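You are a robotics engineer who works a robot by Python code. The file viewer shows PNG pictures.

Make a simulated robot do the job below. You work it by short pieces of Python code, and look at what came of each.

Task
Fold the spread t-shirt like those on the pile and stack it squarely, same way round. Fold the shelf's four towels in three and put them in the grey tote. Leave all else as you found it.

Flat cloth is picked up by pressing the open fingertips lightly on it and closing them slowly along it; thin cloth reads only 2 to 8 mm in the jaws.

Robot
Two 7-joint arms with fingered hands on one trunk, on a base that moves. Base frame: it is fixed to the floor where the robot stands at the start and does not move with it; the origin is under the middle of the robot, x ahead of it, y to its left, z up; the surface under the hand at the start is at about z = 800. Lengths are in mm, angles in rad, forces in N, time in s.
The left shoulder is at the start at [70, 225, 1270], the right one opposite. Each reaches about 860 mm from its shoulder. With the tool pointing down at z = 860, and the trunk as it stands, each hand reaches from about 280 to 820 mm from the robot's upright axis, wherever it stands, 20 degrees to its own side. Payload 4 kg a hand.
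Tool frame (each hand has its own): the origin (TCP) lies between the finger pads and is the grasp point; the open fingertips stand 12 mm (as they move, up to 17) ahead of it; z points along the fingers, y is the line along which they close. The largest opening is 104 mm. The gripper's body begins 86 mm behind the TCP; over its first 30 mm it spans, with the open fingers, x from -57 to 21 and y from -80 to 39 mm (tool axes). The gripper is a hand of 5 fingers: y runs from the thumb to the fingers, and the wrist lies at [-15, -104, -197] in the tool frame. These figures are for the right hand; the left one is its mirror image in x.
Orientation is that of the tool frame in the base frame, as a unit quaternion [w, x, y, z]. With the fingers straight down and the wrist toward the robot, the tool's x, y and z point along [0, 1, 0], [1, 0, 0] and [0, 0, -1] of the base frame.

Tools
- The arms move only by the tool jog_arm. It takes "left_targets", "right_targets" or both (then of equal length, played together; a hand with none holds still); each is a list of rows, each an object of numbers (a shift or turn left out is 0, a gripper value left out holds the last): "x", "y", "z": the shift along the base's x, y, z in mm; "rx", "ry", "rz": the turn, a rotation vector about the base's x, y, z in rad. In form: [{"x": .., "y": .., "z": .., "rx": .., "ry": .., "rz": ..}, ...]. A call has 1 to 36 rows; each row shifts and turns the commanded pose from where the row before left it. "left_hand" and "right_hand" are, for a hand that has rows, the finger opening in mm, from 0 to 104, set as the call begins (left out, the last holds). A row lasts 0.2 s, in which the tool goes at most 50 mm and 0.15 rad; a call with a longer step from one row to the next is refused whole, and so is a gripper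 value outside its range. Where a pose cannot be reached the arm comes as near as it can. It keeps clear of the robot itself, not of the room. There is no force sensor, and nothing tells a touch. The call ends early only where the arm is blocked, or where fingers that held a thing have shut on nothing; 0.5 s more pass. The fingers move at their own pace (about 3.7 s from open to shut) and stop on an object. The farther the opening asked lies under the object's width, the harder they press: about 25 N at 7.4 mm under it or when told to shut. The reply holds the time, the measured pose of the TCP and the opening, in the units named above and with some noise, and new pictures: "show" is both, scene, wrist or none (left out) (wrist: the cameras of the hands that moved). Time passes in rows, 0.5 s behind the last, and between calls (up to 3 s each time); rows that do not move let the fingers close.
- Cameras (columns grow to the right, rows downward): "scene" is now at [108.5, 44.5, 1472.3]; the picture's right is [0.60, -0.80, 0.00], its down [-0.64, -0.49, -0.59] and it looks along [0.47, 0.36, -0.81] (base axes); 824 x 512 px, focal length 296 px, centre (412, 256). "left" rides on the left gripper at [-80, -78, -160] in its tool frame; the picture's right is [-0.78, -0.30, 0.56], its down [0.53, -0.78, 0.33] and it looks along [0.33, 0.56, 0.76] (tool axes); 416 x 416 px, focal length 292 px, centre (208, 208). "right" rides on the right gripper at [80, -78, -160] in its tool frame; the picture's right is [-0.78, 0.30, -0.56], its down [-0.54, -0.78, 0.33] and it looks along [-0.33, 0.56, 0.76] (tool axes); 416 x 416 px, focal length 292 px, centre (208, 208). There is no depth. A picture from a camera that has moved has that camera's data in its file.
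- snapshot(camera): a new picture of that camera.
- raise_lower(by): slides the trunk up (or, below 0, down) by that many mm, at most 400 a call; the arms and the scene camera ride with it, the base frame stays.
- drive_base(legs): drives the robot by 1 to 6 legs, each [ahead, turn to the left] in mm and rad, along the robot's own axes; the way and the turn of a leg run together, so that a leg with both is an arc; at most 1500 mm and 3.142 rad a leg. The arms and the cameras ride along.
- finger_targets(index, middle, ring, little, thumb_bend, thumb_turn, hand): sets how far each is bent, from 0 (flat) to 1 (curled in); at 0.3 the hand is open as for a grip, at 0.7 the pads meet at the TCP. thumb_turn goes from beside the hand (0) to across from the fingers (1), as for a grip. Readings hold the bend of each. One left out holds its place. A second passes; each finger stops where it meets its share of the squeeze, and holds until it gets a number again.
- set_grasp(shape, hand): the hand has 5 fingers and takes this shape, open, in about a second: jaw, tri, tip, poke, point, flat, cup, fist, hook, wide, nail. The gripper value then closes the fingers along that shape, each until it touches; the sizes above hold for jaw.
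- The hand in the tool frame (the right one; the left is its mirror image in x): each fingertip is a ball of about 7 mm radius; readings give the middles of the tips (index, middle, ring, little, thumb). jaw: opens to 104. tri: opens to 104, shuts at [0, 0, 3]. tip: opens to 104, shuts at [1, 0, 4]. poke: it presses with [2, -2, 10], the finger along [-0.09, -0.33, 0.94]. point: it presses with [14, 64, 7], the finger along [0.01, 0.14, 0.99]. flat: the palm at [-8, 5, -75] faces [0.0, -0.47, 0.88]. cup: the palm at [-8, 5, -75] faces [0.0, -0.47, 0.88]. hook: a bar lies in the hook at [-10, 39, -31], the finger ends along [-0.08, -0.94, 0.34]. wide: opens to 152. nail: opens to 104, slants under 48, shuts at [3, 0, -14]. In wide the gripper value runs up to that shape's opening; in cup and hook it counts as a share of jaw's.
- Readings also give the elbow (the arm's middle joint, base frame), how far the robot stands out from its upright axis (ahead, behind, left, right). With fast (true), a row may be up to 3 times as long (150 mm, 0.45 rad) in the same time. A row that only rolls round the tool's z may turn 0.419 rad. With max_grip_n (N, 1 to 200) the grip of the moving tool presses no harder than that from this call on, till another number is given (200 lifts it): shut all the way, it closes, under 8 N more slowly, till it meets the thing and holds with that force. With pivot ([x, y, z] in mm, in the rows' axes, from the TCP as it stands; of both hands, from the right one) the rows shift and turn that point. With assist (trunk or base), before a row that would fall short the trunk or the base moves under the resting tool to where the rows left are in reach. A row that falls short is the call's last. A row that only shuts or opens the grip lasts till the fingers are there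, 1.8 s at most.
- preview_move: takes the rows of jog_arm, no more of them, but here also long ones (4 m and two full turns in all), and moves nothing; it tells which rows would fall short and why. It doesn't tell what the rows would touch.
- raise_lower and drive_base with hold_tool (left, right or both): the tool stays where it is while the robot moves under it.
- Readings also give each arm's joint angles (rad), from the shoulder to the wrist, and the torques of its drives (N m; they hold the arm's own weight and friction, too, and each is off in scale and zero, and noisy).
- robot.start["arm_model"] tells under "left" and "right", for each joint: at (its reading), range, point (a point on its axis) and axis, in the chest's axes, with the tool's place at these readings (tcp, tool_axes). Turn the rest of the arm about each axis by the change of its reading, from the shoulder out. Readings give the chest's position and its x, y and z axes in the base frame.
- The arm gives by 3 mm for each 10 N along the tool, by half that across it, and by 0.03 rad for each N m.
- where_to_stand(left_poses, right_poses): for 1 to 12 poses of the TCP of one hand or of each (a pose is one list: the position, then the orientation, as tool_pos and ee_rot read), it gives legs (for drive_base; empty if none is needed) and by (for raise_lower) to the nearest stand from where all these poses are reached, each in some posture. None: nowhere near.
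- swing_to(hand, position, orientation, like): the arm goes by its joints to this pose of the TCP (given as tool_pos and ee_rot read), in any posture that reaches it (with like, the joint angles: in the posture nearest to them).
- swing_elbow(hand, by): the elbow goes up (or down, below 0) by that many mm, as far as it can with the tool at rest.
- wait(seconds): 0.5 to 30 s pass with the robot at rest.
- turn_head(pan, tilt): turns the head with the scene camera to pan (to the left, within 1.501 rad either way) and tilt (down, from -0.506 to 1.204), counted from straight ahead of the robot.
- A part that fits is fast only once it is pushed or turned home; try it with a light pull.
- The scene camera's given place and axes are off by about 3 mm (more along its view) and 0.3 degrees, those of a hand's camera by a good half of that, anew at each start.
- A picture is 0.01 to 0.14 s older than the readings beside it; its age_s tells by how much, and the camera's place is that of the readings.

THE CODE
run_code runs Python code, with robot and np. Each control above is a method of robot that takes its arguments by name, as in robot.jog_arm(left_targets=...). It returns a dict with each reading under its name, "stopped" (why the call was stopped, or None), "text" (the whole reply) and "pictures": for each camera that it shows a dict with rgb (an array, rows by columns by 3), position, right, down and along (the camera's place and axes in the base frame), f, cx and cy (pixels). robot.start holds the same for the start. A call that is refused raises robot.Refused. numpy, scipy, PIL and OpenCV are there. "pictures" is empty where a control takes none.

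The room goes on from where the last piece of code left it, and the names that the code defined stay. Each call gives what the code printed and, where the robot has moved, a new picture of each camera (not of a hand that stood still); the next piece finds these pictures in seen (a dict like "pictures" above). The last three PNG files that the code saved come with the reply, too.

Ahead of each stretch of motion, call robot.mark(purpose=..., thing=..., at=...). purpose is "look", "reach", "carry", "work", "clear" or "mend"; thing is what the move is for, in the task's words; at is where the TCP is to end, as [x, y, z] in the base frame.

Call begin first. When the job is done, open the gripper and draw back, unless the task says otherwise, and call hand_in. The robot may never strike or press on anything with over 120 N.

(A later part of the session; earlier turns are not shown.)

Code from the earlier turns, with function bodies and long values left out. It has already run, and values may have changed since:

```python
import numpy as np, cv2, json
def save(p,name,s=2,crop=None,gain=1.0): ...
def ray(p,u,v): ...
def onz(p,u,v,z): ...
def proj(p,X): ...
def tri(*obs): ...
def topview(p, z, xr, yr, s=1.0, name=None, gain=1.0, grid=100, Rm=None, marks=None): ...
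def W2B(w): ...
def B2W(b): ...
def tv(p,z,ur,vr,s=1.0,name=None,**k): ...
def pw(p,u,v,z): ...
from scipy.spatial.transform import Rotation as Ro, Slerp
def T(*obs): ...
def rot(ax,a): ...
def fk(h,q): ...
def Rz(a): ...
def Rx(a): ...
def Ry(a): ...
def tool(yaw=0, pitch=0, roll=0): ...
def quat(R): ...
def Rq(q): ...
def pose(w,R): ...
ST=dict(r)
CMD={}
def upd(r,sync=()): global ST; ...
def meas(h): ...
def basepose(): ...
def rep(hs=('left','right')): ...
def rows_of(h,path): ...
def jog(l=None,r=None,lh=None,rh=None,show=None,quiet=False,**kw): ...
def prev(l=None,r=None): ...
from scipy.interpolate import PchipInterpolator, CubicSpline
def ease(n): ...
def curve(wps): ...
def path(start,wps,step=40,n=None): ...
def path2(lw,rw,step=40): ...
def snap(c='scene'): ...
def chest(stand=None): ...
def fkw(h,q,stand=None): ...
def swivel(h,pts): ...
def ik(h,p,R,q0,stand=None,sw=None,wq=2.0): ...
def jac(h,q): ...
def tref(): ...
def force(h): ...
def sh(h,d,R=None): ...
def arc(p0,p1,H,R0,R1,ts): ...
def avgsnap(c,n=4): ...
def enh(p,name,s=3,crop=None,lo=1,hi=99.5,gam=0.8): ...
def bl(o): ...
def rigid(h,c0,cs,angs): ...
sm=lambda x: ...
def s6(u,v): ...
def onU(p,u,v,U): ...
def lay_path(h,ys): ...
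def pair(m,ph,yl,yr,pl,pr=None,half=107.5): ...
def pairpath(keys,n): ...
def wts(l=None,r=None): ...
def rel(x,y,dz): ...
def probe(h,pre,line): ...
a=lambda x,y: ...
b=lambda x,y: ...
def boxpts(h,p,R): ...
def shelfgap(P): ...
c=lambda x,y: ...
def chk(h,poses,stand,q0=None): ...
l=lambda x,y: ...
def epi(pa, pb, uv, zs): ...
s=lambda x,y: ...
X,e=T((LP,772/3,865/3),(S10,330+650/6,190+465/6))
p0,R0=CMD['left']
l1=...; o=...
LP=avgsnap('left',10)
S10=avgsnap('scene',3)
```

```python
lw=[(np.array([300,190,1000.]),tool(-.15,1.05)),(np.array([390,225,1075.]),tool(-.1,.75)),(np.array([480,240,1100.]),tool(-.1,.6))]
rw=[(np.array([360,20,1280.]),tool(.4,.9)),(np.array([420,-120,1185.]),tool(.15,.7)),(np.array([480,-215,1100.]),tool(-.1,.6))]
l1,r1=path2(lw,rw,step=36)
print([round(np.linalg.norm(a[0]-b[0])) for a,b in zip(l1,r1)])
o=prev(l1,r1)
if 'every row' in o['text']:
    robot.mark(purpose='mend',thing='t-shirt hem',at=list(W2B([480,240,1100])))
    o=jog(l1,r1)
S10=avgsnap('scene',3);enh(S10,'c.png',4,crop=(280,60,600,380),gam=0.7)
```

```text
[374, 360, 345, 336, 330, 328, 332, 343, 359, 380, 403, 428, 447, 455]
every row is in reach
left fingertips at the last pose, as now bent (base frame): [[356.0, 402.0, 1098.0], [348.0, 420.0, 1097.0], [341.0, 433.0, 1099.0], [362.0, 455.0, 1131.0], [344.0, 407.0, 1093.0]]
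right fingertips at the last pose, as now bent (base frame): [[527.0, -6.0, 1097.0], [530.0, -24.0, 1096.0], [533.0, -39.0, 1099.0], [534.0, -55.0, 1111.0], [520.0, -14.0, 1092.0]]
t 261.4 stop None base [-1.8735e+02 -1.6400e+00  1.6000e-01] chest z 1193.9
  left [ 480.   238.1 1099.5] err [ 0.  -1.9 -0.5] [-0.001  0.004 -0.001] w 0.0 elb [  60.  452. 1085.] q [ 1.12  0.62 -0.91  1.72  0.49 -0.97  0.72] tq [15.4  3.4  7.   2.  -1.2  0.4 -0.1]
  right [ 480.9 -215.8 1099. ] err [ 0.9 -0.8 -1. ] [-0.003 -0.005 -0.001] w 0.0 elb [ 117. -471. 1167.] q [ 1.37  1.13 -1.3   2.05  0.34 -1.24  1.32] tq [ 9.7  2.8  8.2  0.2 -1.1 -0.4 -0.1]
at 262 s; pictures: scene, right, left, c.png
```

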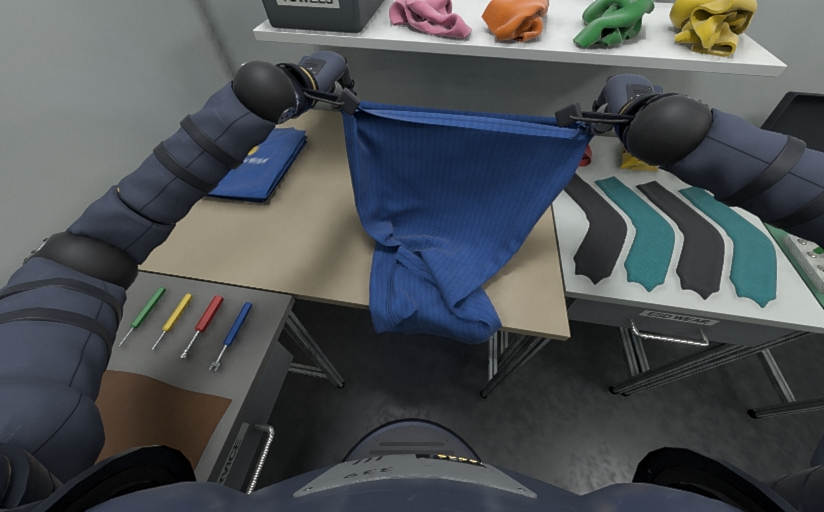

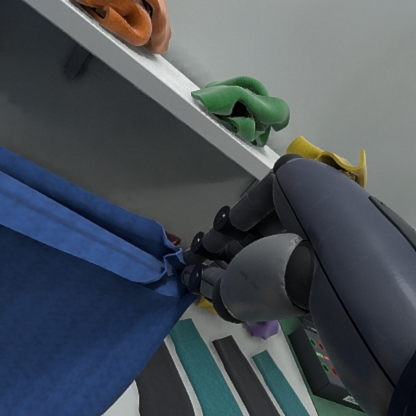

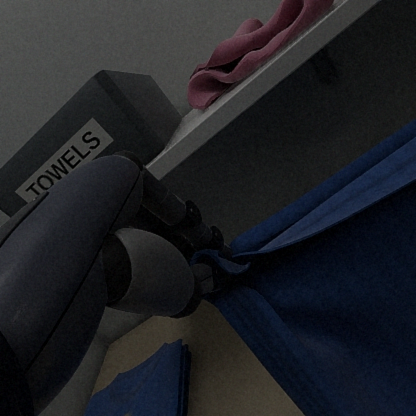

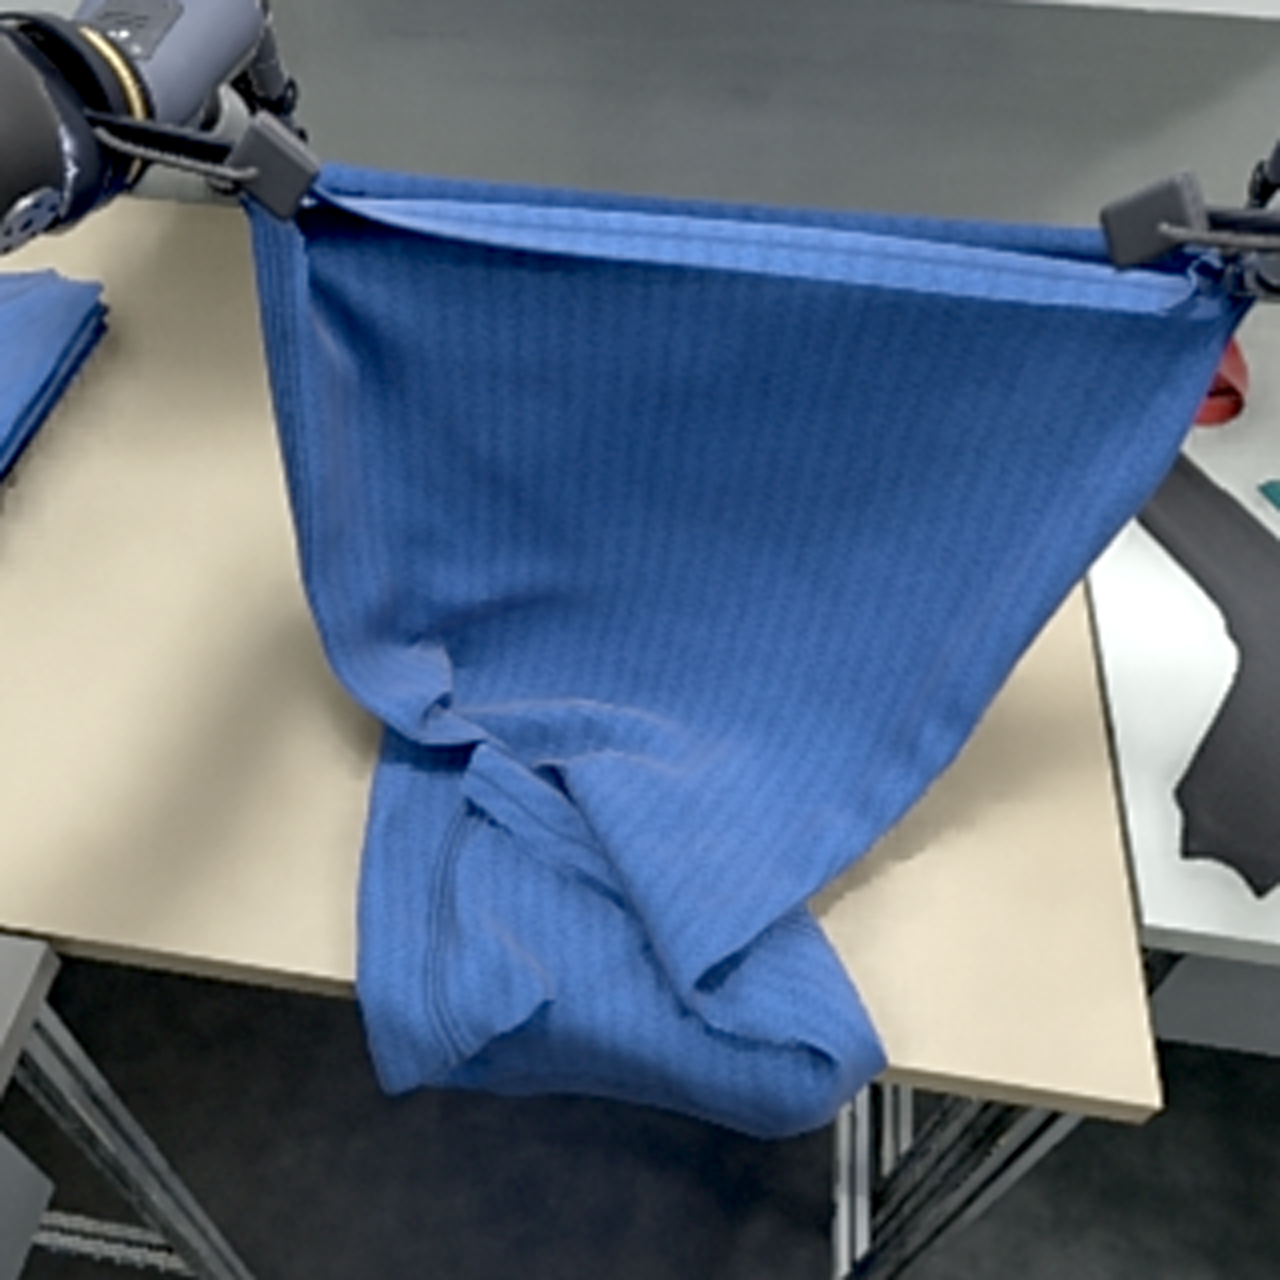

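```python
l1,r1=path2([(np.array([585,240,1030.]),tool(-.1,.6))],[(np.array([585,-207,1030.]),tool(-.05,.6))],step=34)
robot.mark(purpose='mend',thing='t-shirt hem',at=list(W2B([810,240,850])))
o=jog(l1,r1,quiet=True)
o=robot.drive_base(legs=[[200,-0.16]],hold_tool='both');upd(o);rep()
lw=[(np.array([690,242,965.]),tool(-.05,.6)),(np.array([770,244,885.]),tool(0,.6)),(np.array([800,245,845.]),tool(0,.6))]
rw=[(np.array([690,-205,965.]),tool(0,.6)),(np.array([770,-203,885.]),tool(0,.6)),(np.array([800,-202,845.]),tool(0,.6))]
l1,r1=path2(lw,rw,step=30)
g=[round(min(shelfgap(boxpts('right',*x)),shelfgap(boxpts('left',*y)))) for x,y in zip(r1,l1)];print(g)
o=prev(l1,r1)
if 'every row' in o['text'] and min(g)>15:
    o=jog(l1,r1)
S10=avgsnap('scene',3);enh(S10,'c.png',3.5,crop=(230,120,600,480),gam=0.7)
```

```text
t 268.6 stop None base [7.720e+00 1.368e+01 1.000e-02] chest z 1194.7
  left [ 582.9  244.1 1029.8] err [-2.1  4.1 -0.2] [ 0.001 -0.003  0.006] w 0.0 elb [ 202.  516. 1061.] q [ 0.7   1.01 -0.77  2.22  0.23 -1.04  1.04] tq [10.2  7.   6.5  1.8 -1.1  0.3 -0.1]
  right [ 586.  -203.  1030.3] err [1.  4.  0.3] [-0.001 -0.001 -0.001] w 0.0 elb [ 247. -485. 1133.] q [ 1.18  1.07 -1.35  2.24  0.13 -1.24  1.44] tq [ 9.2  3.4  7.7  1.  -1.  -0.3 -0.1]
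[49, 41, 38, 47, 53, 73, 95, 109, 126, 144, 152]
every row is in reach
left fingertips at the last pose, as now bent (base frame): [[646.0, 536.0, 844.0], [636.0, 552.0, 841.0], [627.0, 564.0, 845.0], [646.0, 589.0, 878.0], [635.0, 538.0, 840.0]]
right fingertips at the last pose, as now bent (base frame): [[817.0, 136.0, 844.0], [819.0, 117.0, 842.0], [825.0, 102.0, 845.0], [827.0, 87.0, 857.0], [810.0, 126.0, 839.0]]
t 271.6 stop None base [7.720e+00 1.368e+01 1.000e-02] chest z 1194.5
  left [797.5 248.8 845. ] err [-2.5  3.8  0. ] [-0.004 -0.006  0.004] w 0.0 elb [307. 359. 992.] q [ 0.82  0.39 -0.84  1.   -0.18 -0.42  1.06] tq [17.   4.3  4.9  4.7 -0.6  0.  -0.1]
  right [ 800.4 -197.7  845.1] err [0.4 4.3 0.1] [0.    0.001 0.001] w 0.0 elb [ 340. -346. 1046.] q [ 1.03  0.51 -1.36  1.02 -0.22 -0.51  1.59] tq [13.9  2.4  6.4  1.3 -0.6 -0.5 -0.2]
at 272 s; pictures: scene, right, left, c.png
```

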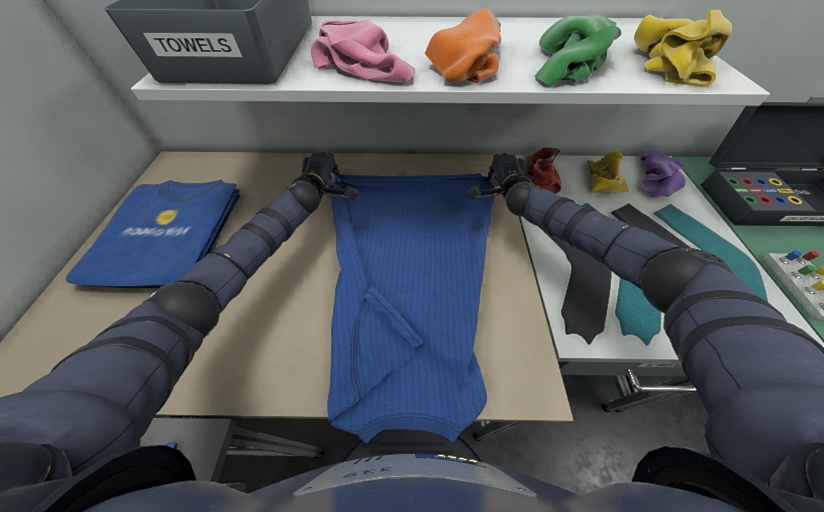

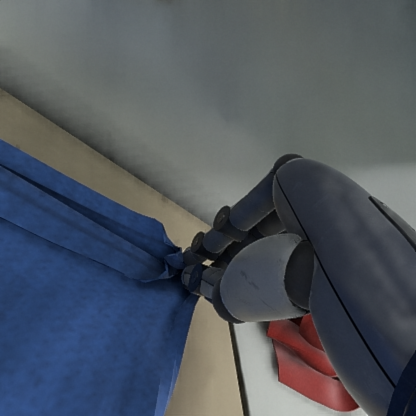

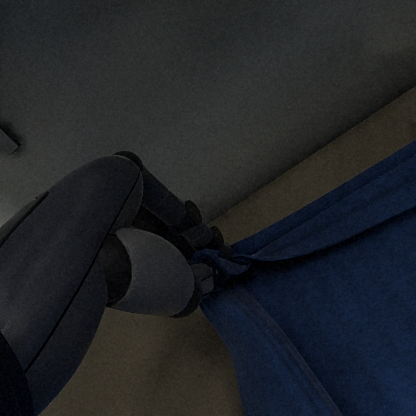

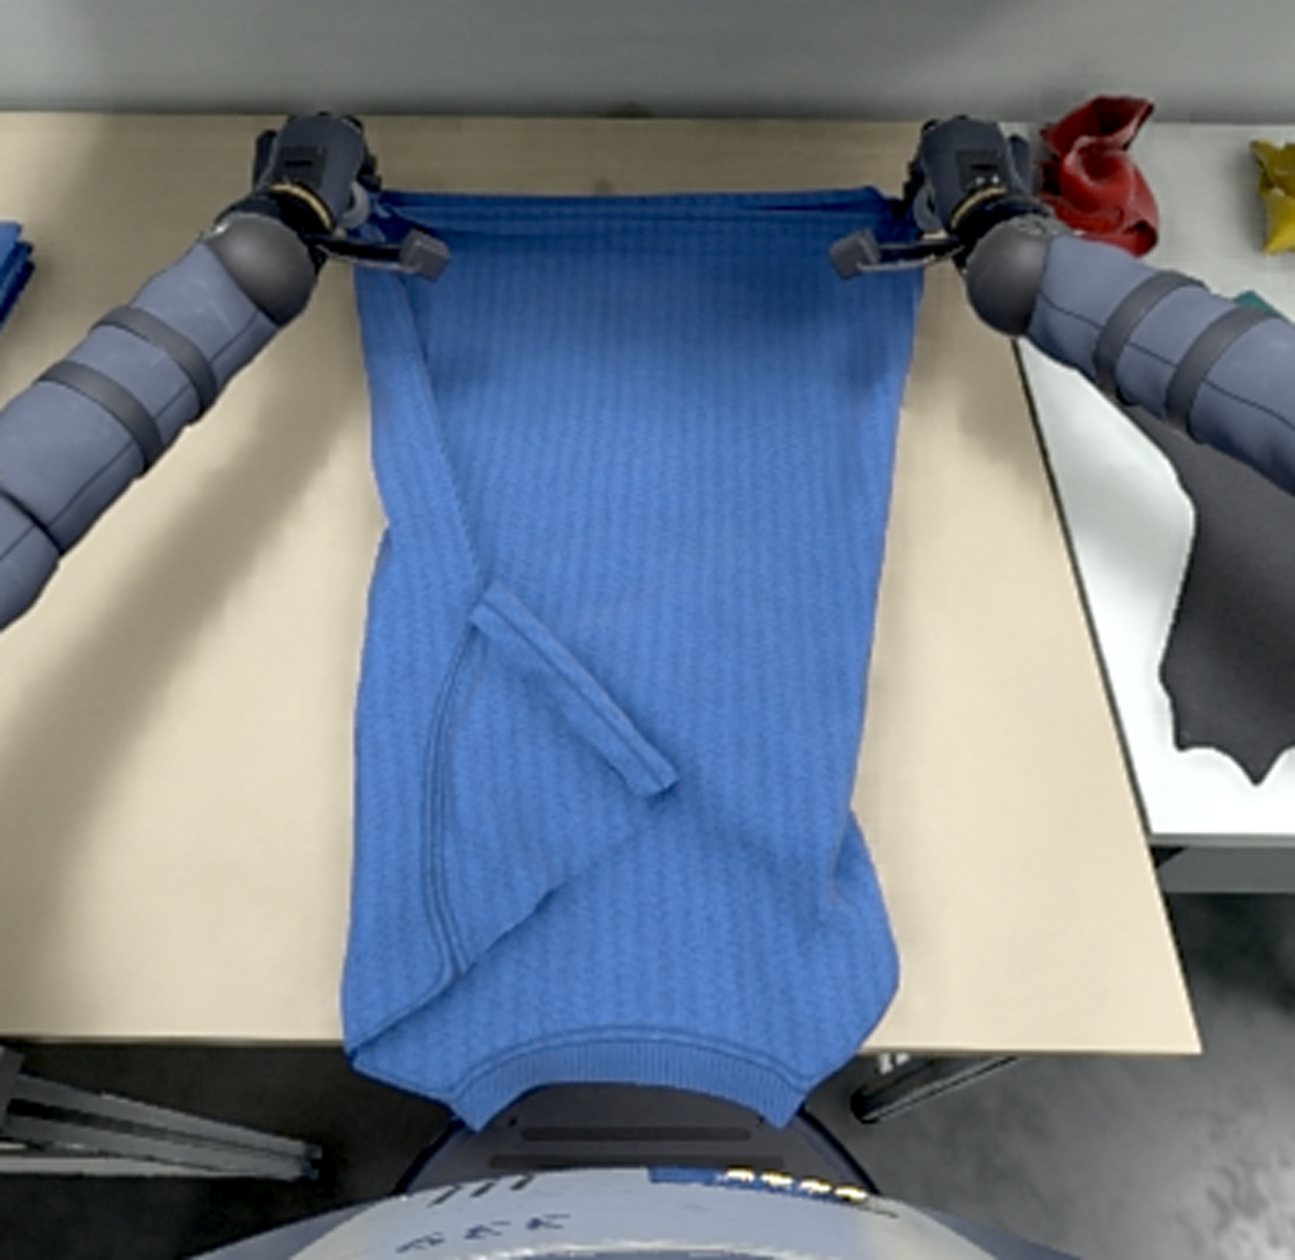

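```python
S11=S10
tv(S11,805,(100,880),(-300,320),1.6,'a.png',grid=50,gain=1.5)
for h in ('left','right'): CMD[h]=meas(h)
lw=[(np.array([700,243,945.]),tool(0,.6)),(np.array([575,220,1025.]),tool(-.1,.6)),(np.array([540,160,1075.]),tool(-.15,.6)),(np.array([530,130,1120.]),tool(-.15,.65))]
rw=[(np.array([700,-203,945.]),tool(0,.6)),(np.array([565,-225,1040.]),tool(0,.65)),(np.array([505,-265,1195.]),tool(0,.85)),(np.array([480,-250,1330.]),tool(.05,1.05))]
n=22
def pathsync(hs,wl,wr,n):
    # same parameter for both hands: way points are passed together
    A=[CMD['left']]+wl;B=[CMD['right']]+wr
    seg=[max(np.linalg.norm(A[i+1][0]-A[i][0]),np.linalg.norm(B[i+1][0]-B[i][0]),333*Ro.from_matrix(A[i+1][1]@A[i][1].T).magnitude(),333*Ro.from_matrix(B[i+1][1]@B[i][1].T).magnitude(),1e-3) for i in range(len(A)-1)]
    s=np.r_[0,np.cumsum(seg)];s/=s[-1];t=np.clip(ease(n),0,1);out=[]
    for W in (A,B):
        f=PchipInterpolator(s,np.array([w[0] for w in W],float));sl=Slerp(s,Ro.from_matrix(np.array([w[1] for w in W])))
        out.append(list(zip(f(t),sl(t).as_matrix())))
    return out
def both(wl,wr,step=36):
    n=2
    while True:
        a,b=pathsync(None,wl,wr,n);ok=True
        for h,x in(('left',a),('right',b)):
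            x=[CMD[h]]+x
            for i in range(n):
                if np.linalg.norm(x[i+1][0]-x[i][0])>min(49,step*1.1) or Ro.from_matrix(x[i+1][1]@x[i][1].T).magnitude()>0.147*min(1,step*1.1/49+0.3): ok=False
        if ok: return a,b
        n+=1
l1,r1=both(lw,rw,36)
print(len(l1),[round(np.linalg.norm(a[0]-b[0])) for a,b in zip(l1,r1)])
def sgap(l,r): return [round(min(shelfgap(boxpts('right',*x)),shelfgap(boxpts('left',*y)))) for x,y in zip(r,l)]
g=sgap(l1,r1);print(g)
o=prev(l1,r1)
if 'every row' in o['text'] and min(g)>15:
    robot.mark(purpose='mend',thing='t-shirt right sleeve',at=list(W2B([480,-250,1330])))
    o=jog(l1,r1)
    S10=avgsnap('scene',3);enh(S10,'c.png',3.5,crop=(250,120,620,480),gam=0.7)
```

```text
19 [446, 446, 446, 446, 446, 446, 446, 446, 446, 445, 445, 445, 445, 444, 441, 440, 438, 437, 437]
[143, 125, 110, 89, 68, 60, 52, 57, 62, 63, 66, 70, 75, 79, 83, 87, 87, 87, 87]
right hand would fall short: row 13, 14, 15, 16, 17 (row 13: joint 4 at its end (1 is at the shoulder); short by 9.0 mm and 0.017 rad; another posture of the arm reaches the last pose; with assist the robot looks for a place from which the rows are in reach)
left fingertips at the last pose, as now bent (base frame): [[445.0, 322.0, 1119.0], [438.0, 339.0, 1116.0], [431.0, 352.0, 1120.0], [452.0, 374.0, 1155.0], [434.0, 325.0, 1115.0]]
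right fingertips at the last pose, as now bent (base frame): [[542.0, -37.0, 1331.0], [547.0, -54.0, 1327.0], [552.0, -70.0, 1329.0], [550.0, -87.0, 1338.0], [539.0, -45.0, 1322.0]]
at 272 s; pictures: scene, a.png
```

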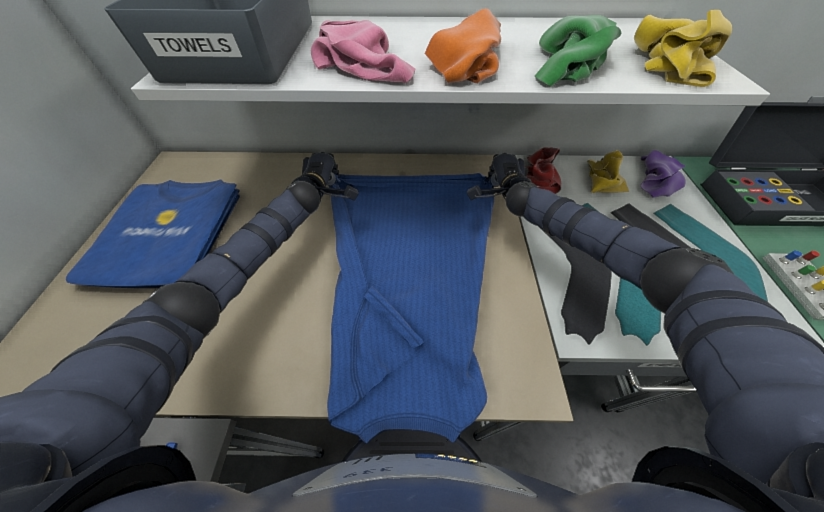

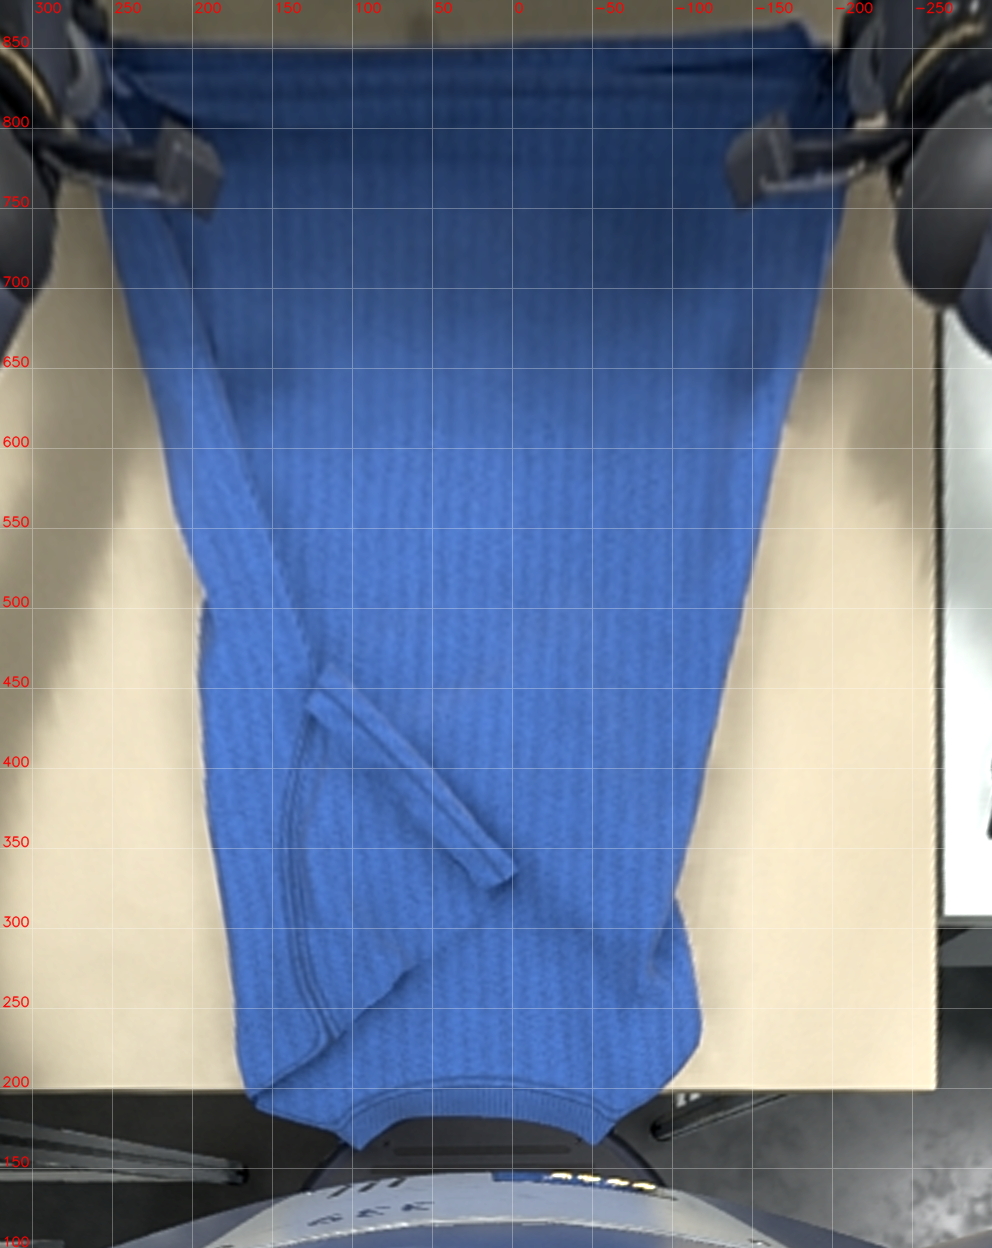

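```python
rw=[(np.array([700,-203,945.]),tool(0,.6)),(np.array([565,-225,1040.]),tool(0,.5)),(np.array([520,-265,1195.]),tool(0,.45)),(np.array([495,-250,1330.]),tool(.05,.6))]
l1,r1=both(lw,rw,36)
g=sgap(l1,r1);print(g)
o=prev(l1,r1)
if 'every row' in o['text'] and min(g)>15:
    robot.mark(purpose='mend',thing='t-shirt right sleeve',at=list(W2B([495,-250,1330])))
    o=jog(l1,r1)
    S10=avgsnap('scene',3);enh(S10,'c.png',3.5,crop=(250,120,620,480),gam=0.7)
```

```text
[143, 126, 110, 89, 68, 58, 51, 56, 62, 63, 66, 70, 75, 79, 83, 87, 87, 87, 87]
every row is in reach
left fingertips at the last pose, as now bent (base frame): [[445.0, 322.0, 1119.0], [437.0, 339.0, 1116.0], [431.0, 352.0, 1120.0], [452.0, 374.0, 1155.0], [434.0, 325.0, 1115.0]]
right fingertips at the last pose, as now bent (base frame): [[555.0, -31.0, 1329.0], [559.0, -49.0, 1327.0], [565.0, -64.0, 1330.0], [567.0, -79.0, 1341.0], [549.0, -41.0, 1323.0]]
t 276.8 stop None base [7.720e+00 1.368e+01 1.000e-02] chest z 1194.9
  left [ 530.4  130.1 1120.3] err [0.4 0.1 0.3] [0.003 0.002 0.009] w 0.0 elb [ 299.  433. 1048.] q [ 0.95  0.65 -0.82  2.4   0.22 -1.57  0.96] tq [11.2  3.   5.3  1.3 -1.1  0.5 -0.1]
  right [ 495.1 -250.1 1329.8] err [ 0.1 -0.1 -0.2] [ 0.002  0.005 -0.001] w 0.0 elb [ 213. -506. 1245.] q [ 1.86  1.19 -0.94  2.18  1.18 -1.5   0.88] tq [ 7.2 -1.5  6.  -2.  -1.   0.9 -0.1]
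at 278 s; pictures: scene, right, left, c.png
```

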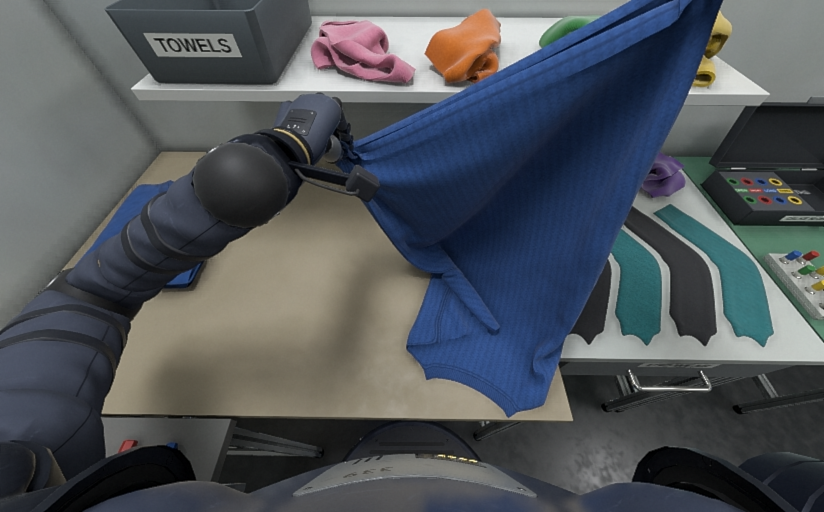

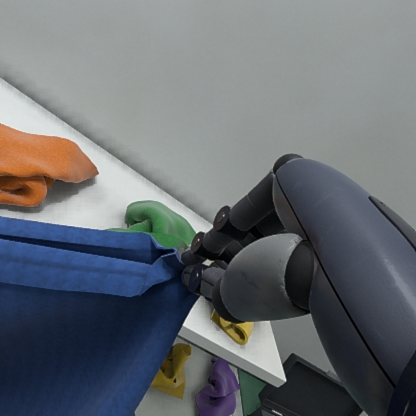

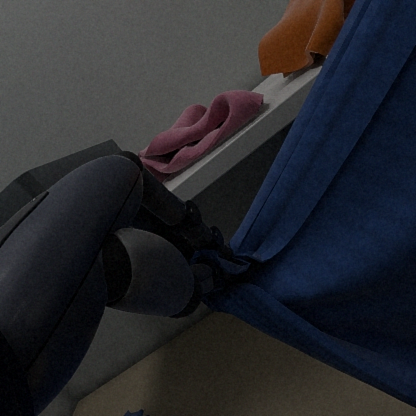

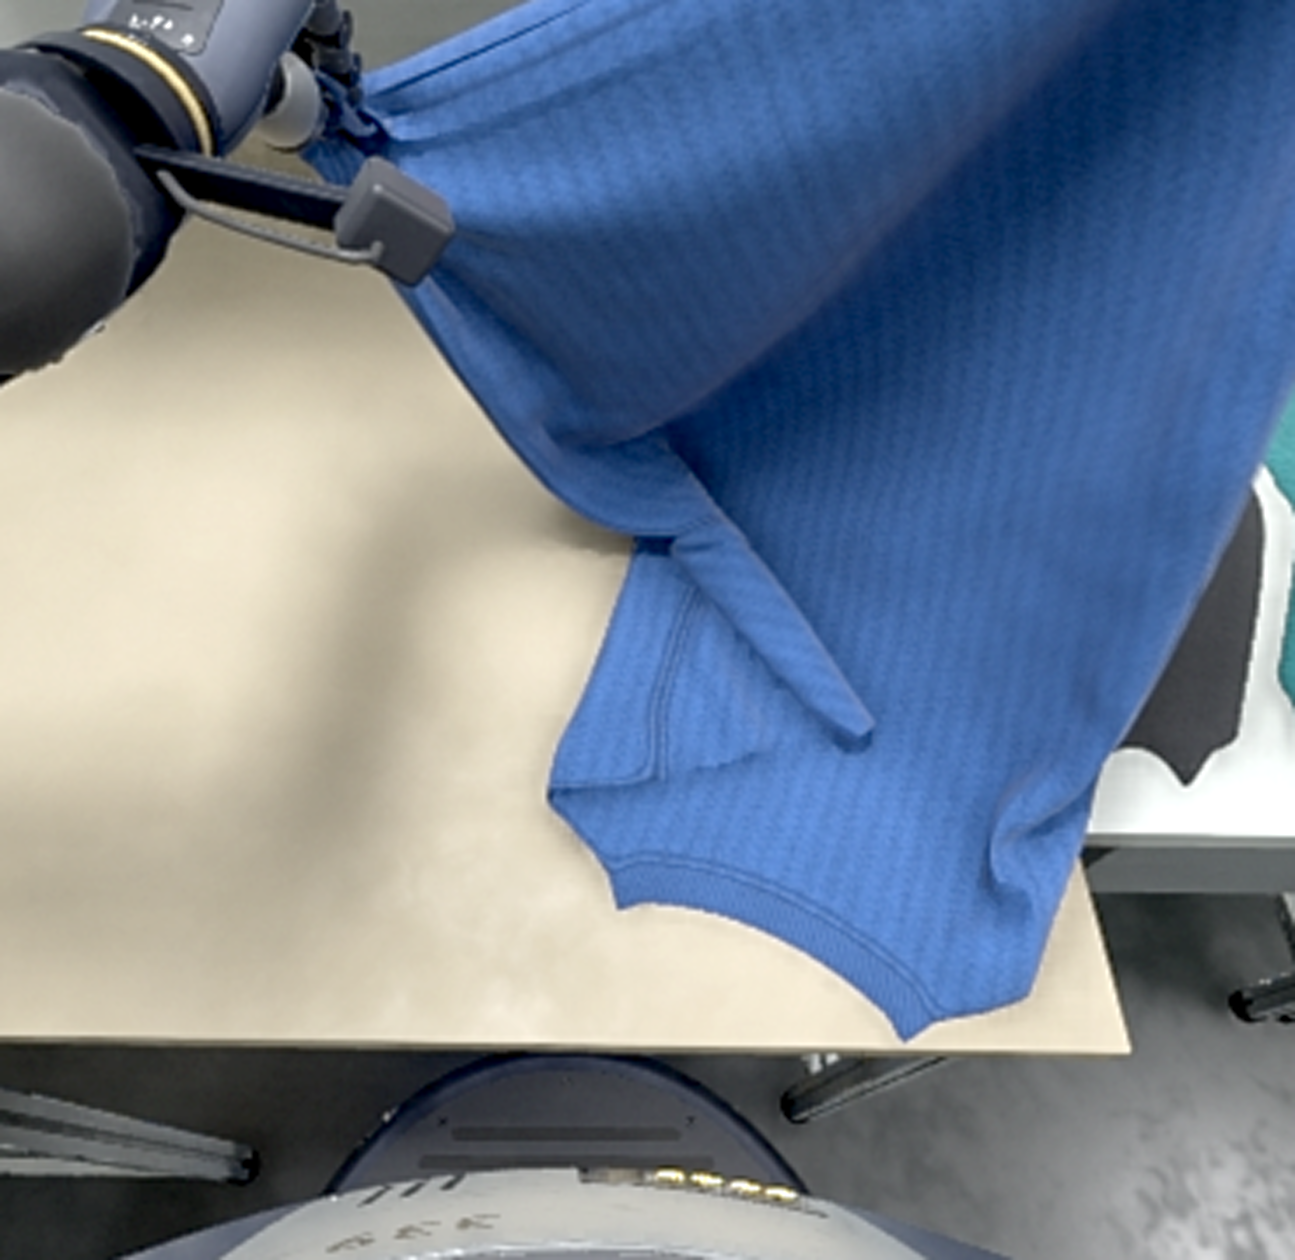

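```python
lw=[(np.array([515,245,1285.]),tool(-.1,.6)),(np.array([480,322,1505.]),tool(-.05,.8))]
rw=[(np.array([492,-165,1415.]),tool(.05,.7)),(np.array([480,-122,1505.]),tool(.05,.8))]
l1,r1=both(lw,rw,38)
print(len(l1),[round(np.linalg.norm(a[0]-b[0])) for a,b in zip(l1,r1)])
o=prev(l1,r1)
if 'every row' in o['text']:
    robot.mark(purpose='mend',thing='t-shirt right sleeve',at=list(W2B([480,-122,1505])))
    o=jog(l1,r1)
    S10=avgsnap('scene',3);enh(S10,'c.png',3.5,crop=(200,100,600,440),gam=0.7)
```

```text
13 [435, 434, 433, 432, 431, 431, 431, 432, 433, 436, 439, 442, 444]
every row is in reach
left fingertips at the last pose, as now bent (base frame): [[324.0, 480.0, 1505.0], [316.0, 497.0, 1502.0], [308.0, 509.0, 1505.0], [321.0, 530.0, 1543.0], [314.0, 482.0, 1499.0]]
right fingertips at the last pose, as now bent (base frame): [[492.0, 81.0, 1505.0], [496.0, 63.0, 1502.0], [501.0, 48.0, 1505.0], [502.0, 32.0, 1515.0], [487.0, 72.0, 1498.0]]
t 281.5 stop None base [7.720e+00 1.368e+01 1.000e-02] chest z 1195.5
  left [ 479.6  322.2 1504.4] err [-0.4  0.2 -0.6] [0.004 0.004 0.006] w 0.0 elb [ 299.  468. 1284.] q [ 1.86  0.76 -0.41  1.79  0.93 -1.82  0.46] tq [11.2 -1.8  2.  -2.  -1.1  1.1 -0.1]
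  right [ 479.6 -121.2 1506.1] err [-0.4  0.8  1.1] [-0.002  0.    -0.001] w 0.0 elb [ 292. -387. 1374.] q [ 2.24  0.64 -0.99  1.83  1.01 -1.73  0.95] tq [ 8.2 -0.9  4.8 -2.4 -1.   0.6 -0.1]
at 282 s; pictures: scene, right, left, c.png
```

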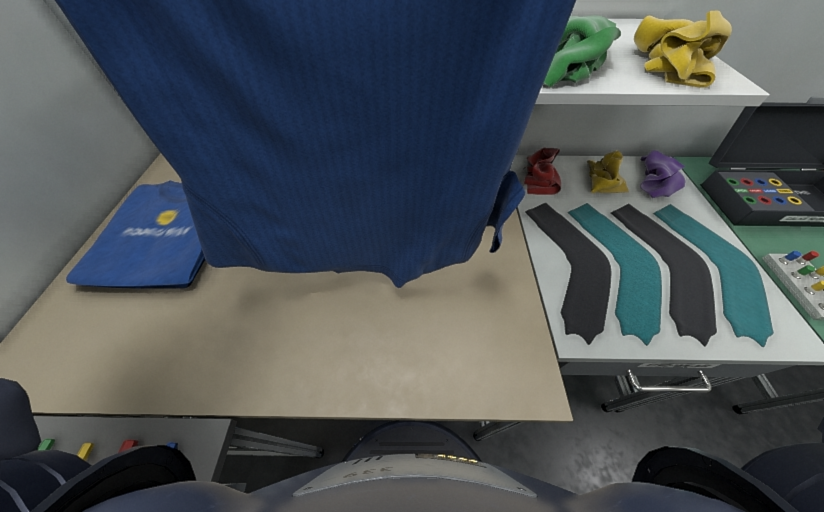

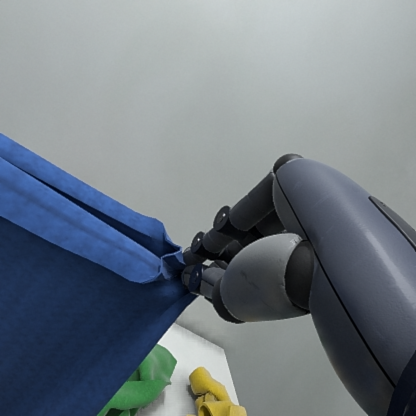

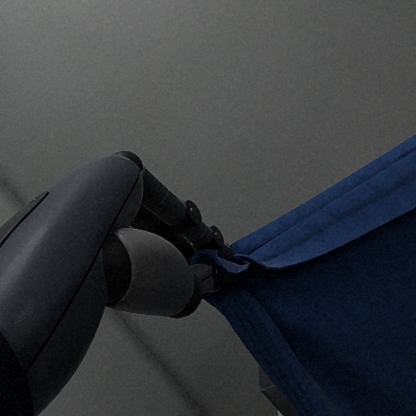

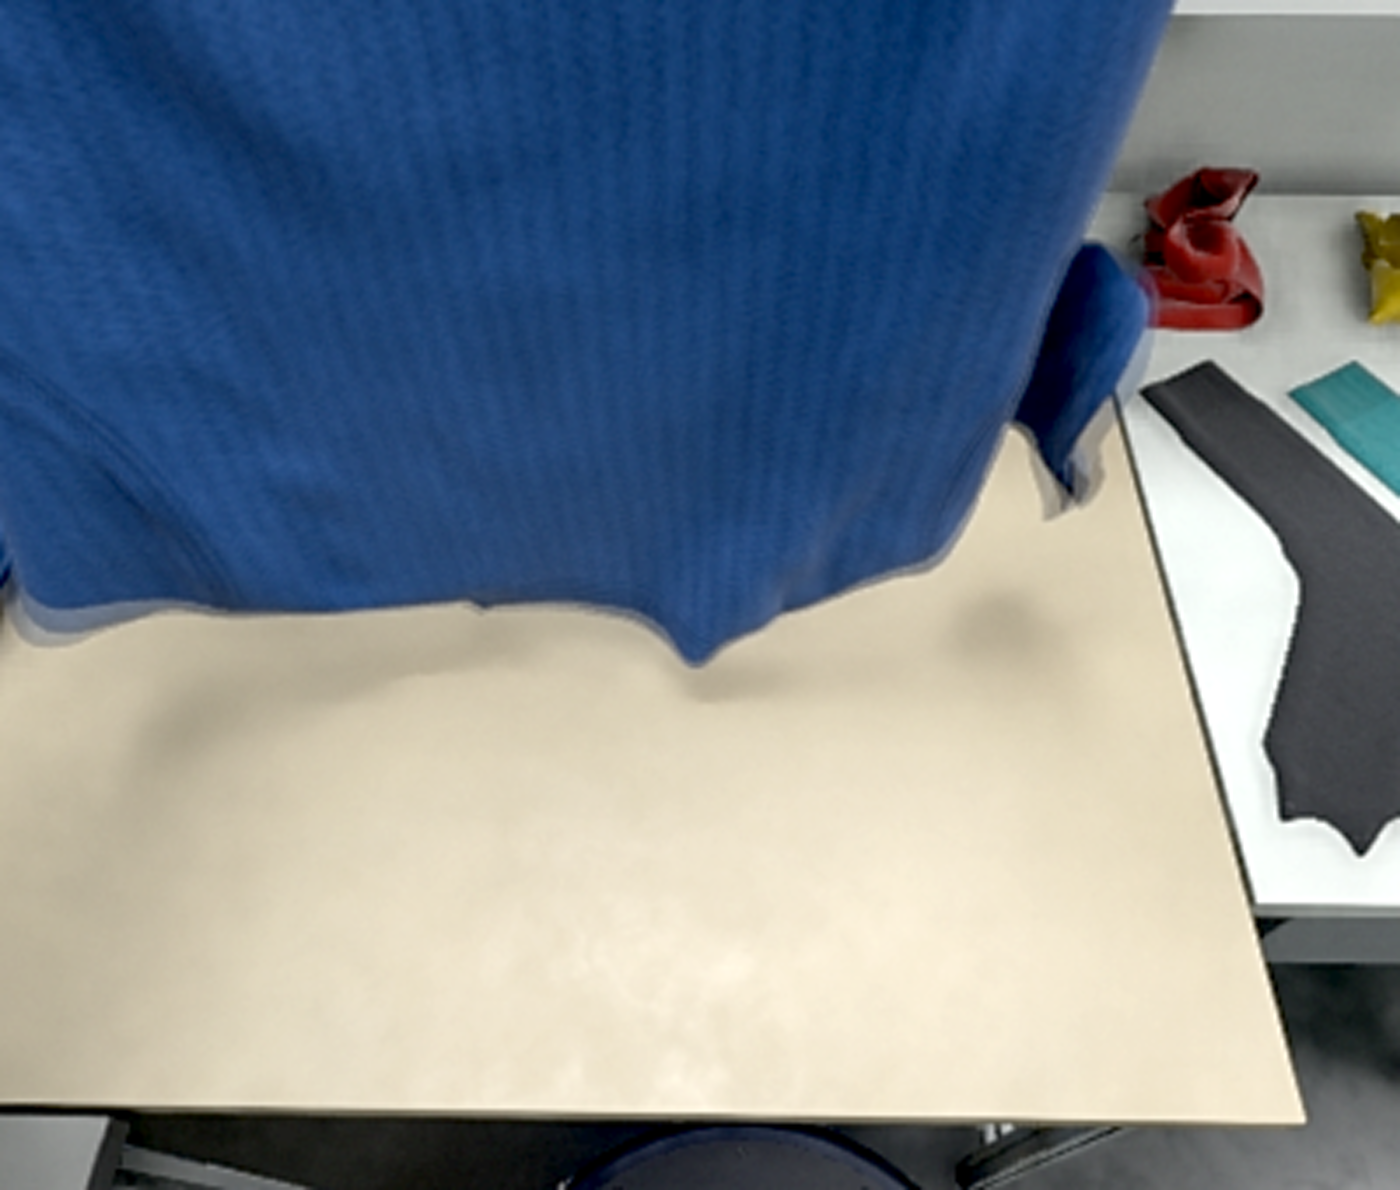

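```python
S12=avgsnap('scene',3)
robot.mark(purpose='mend',thing='t-shirt',at=list(W2B([255,322,1505])))
o=robot.drive_base(legs=[[-225,0]]);upd(o,('left','right'));rep()
o=robot.wait(seconds=1.0);upd(o)
S10=avgsnap('scene',3);enh(S10,'c.png',3.5,crop=(160,100,580,440),gam=0.7)
enh(S12,'a.png',3.5,crop=(160,100,580,440),gam=0.7)
```

```text
t 286.6 stop None base [-2.1649e+02  1.4440e+01  2.0000e-02] chest z 1195.4
  left [ 260.1  320.2 1503.3] err [0. 0. 0.] [0. 0. 0.] w 0.0 elb [  75.  464. 1284.] q [ 1.86  0.76 -0.41  1.79  0.93 -1.82  0.46] tq [11.1 -1.3  2.4 -1.7 -1.   1.  -0.1]
  right [ 261.8 -123.6 1503.9] err [0. 0. 0.] [0. 0. 0.] w 0.0 elb [  71. -390. 1373.] q [ 2.23  0.64 -0.99  1.83  1.01 -1.73  0.96] tq [ 8.9 -1.5  5.1 -2.4 -1.   0.6 -0.2]
at 289 s; pictures: scene, right, left, c.png, a.png
```

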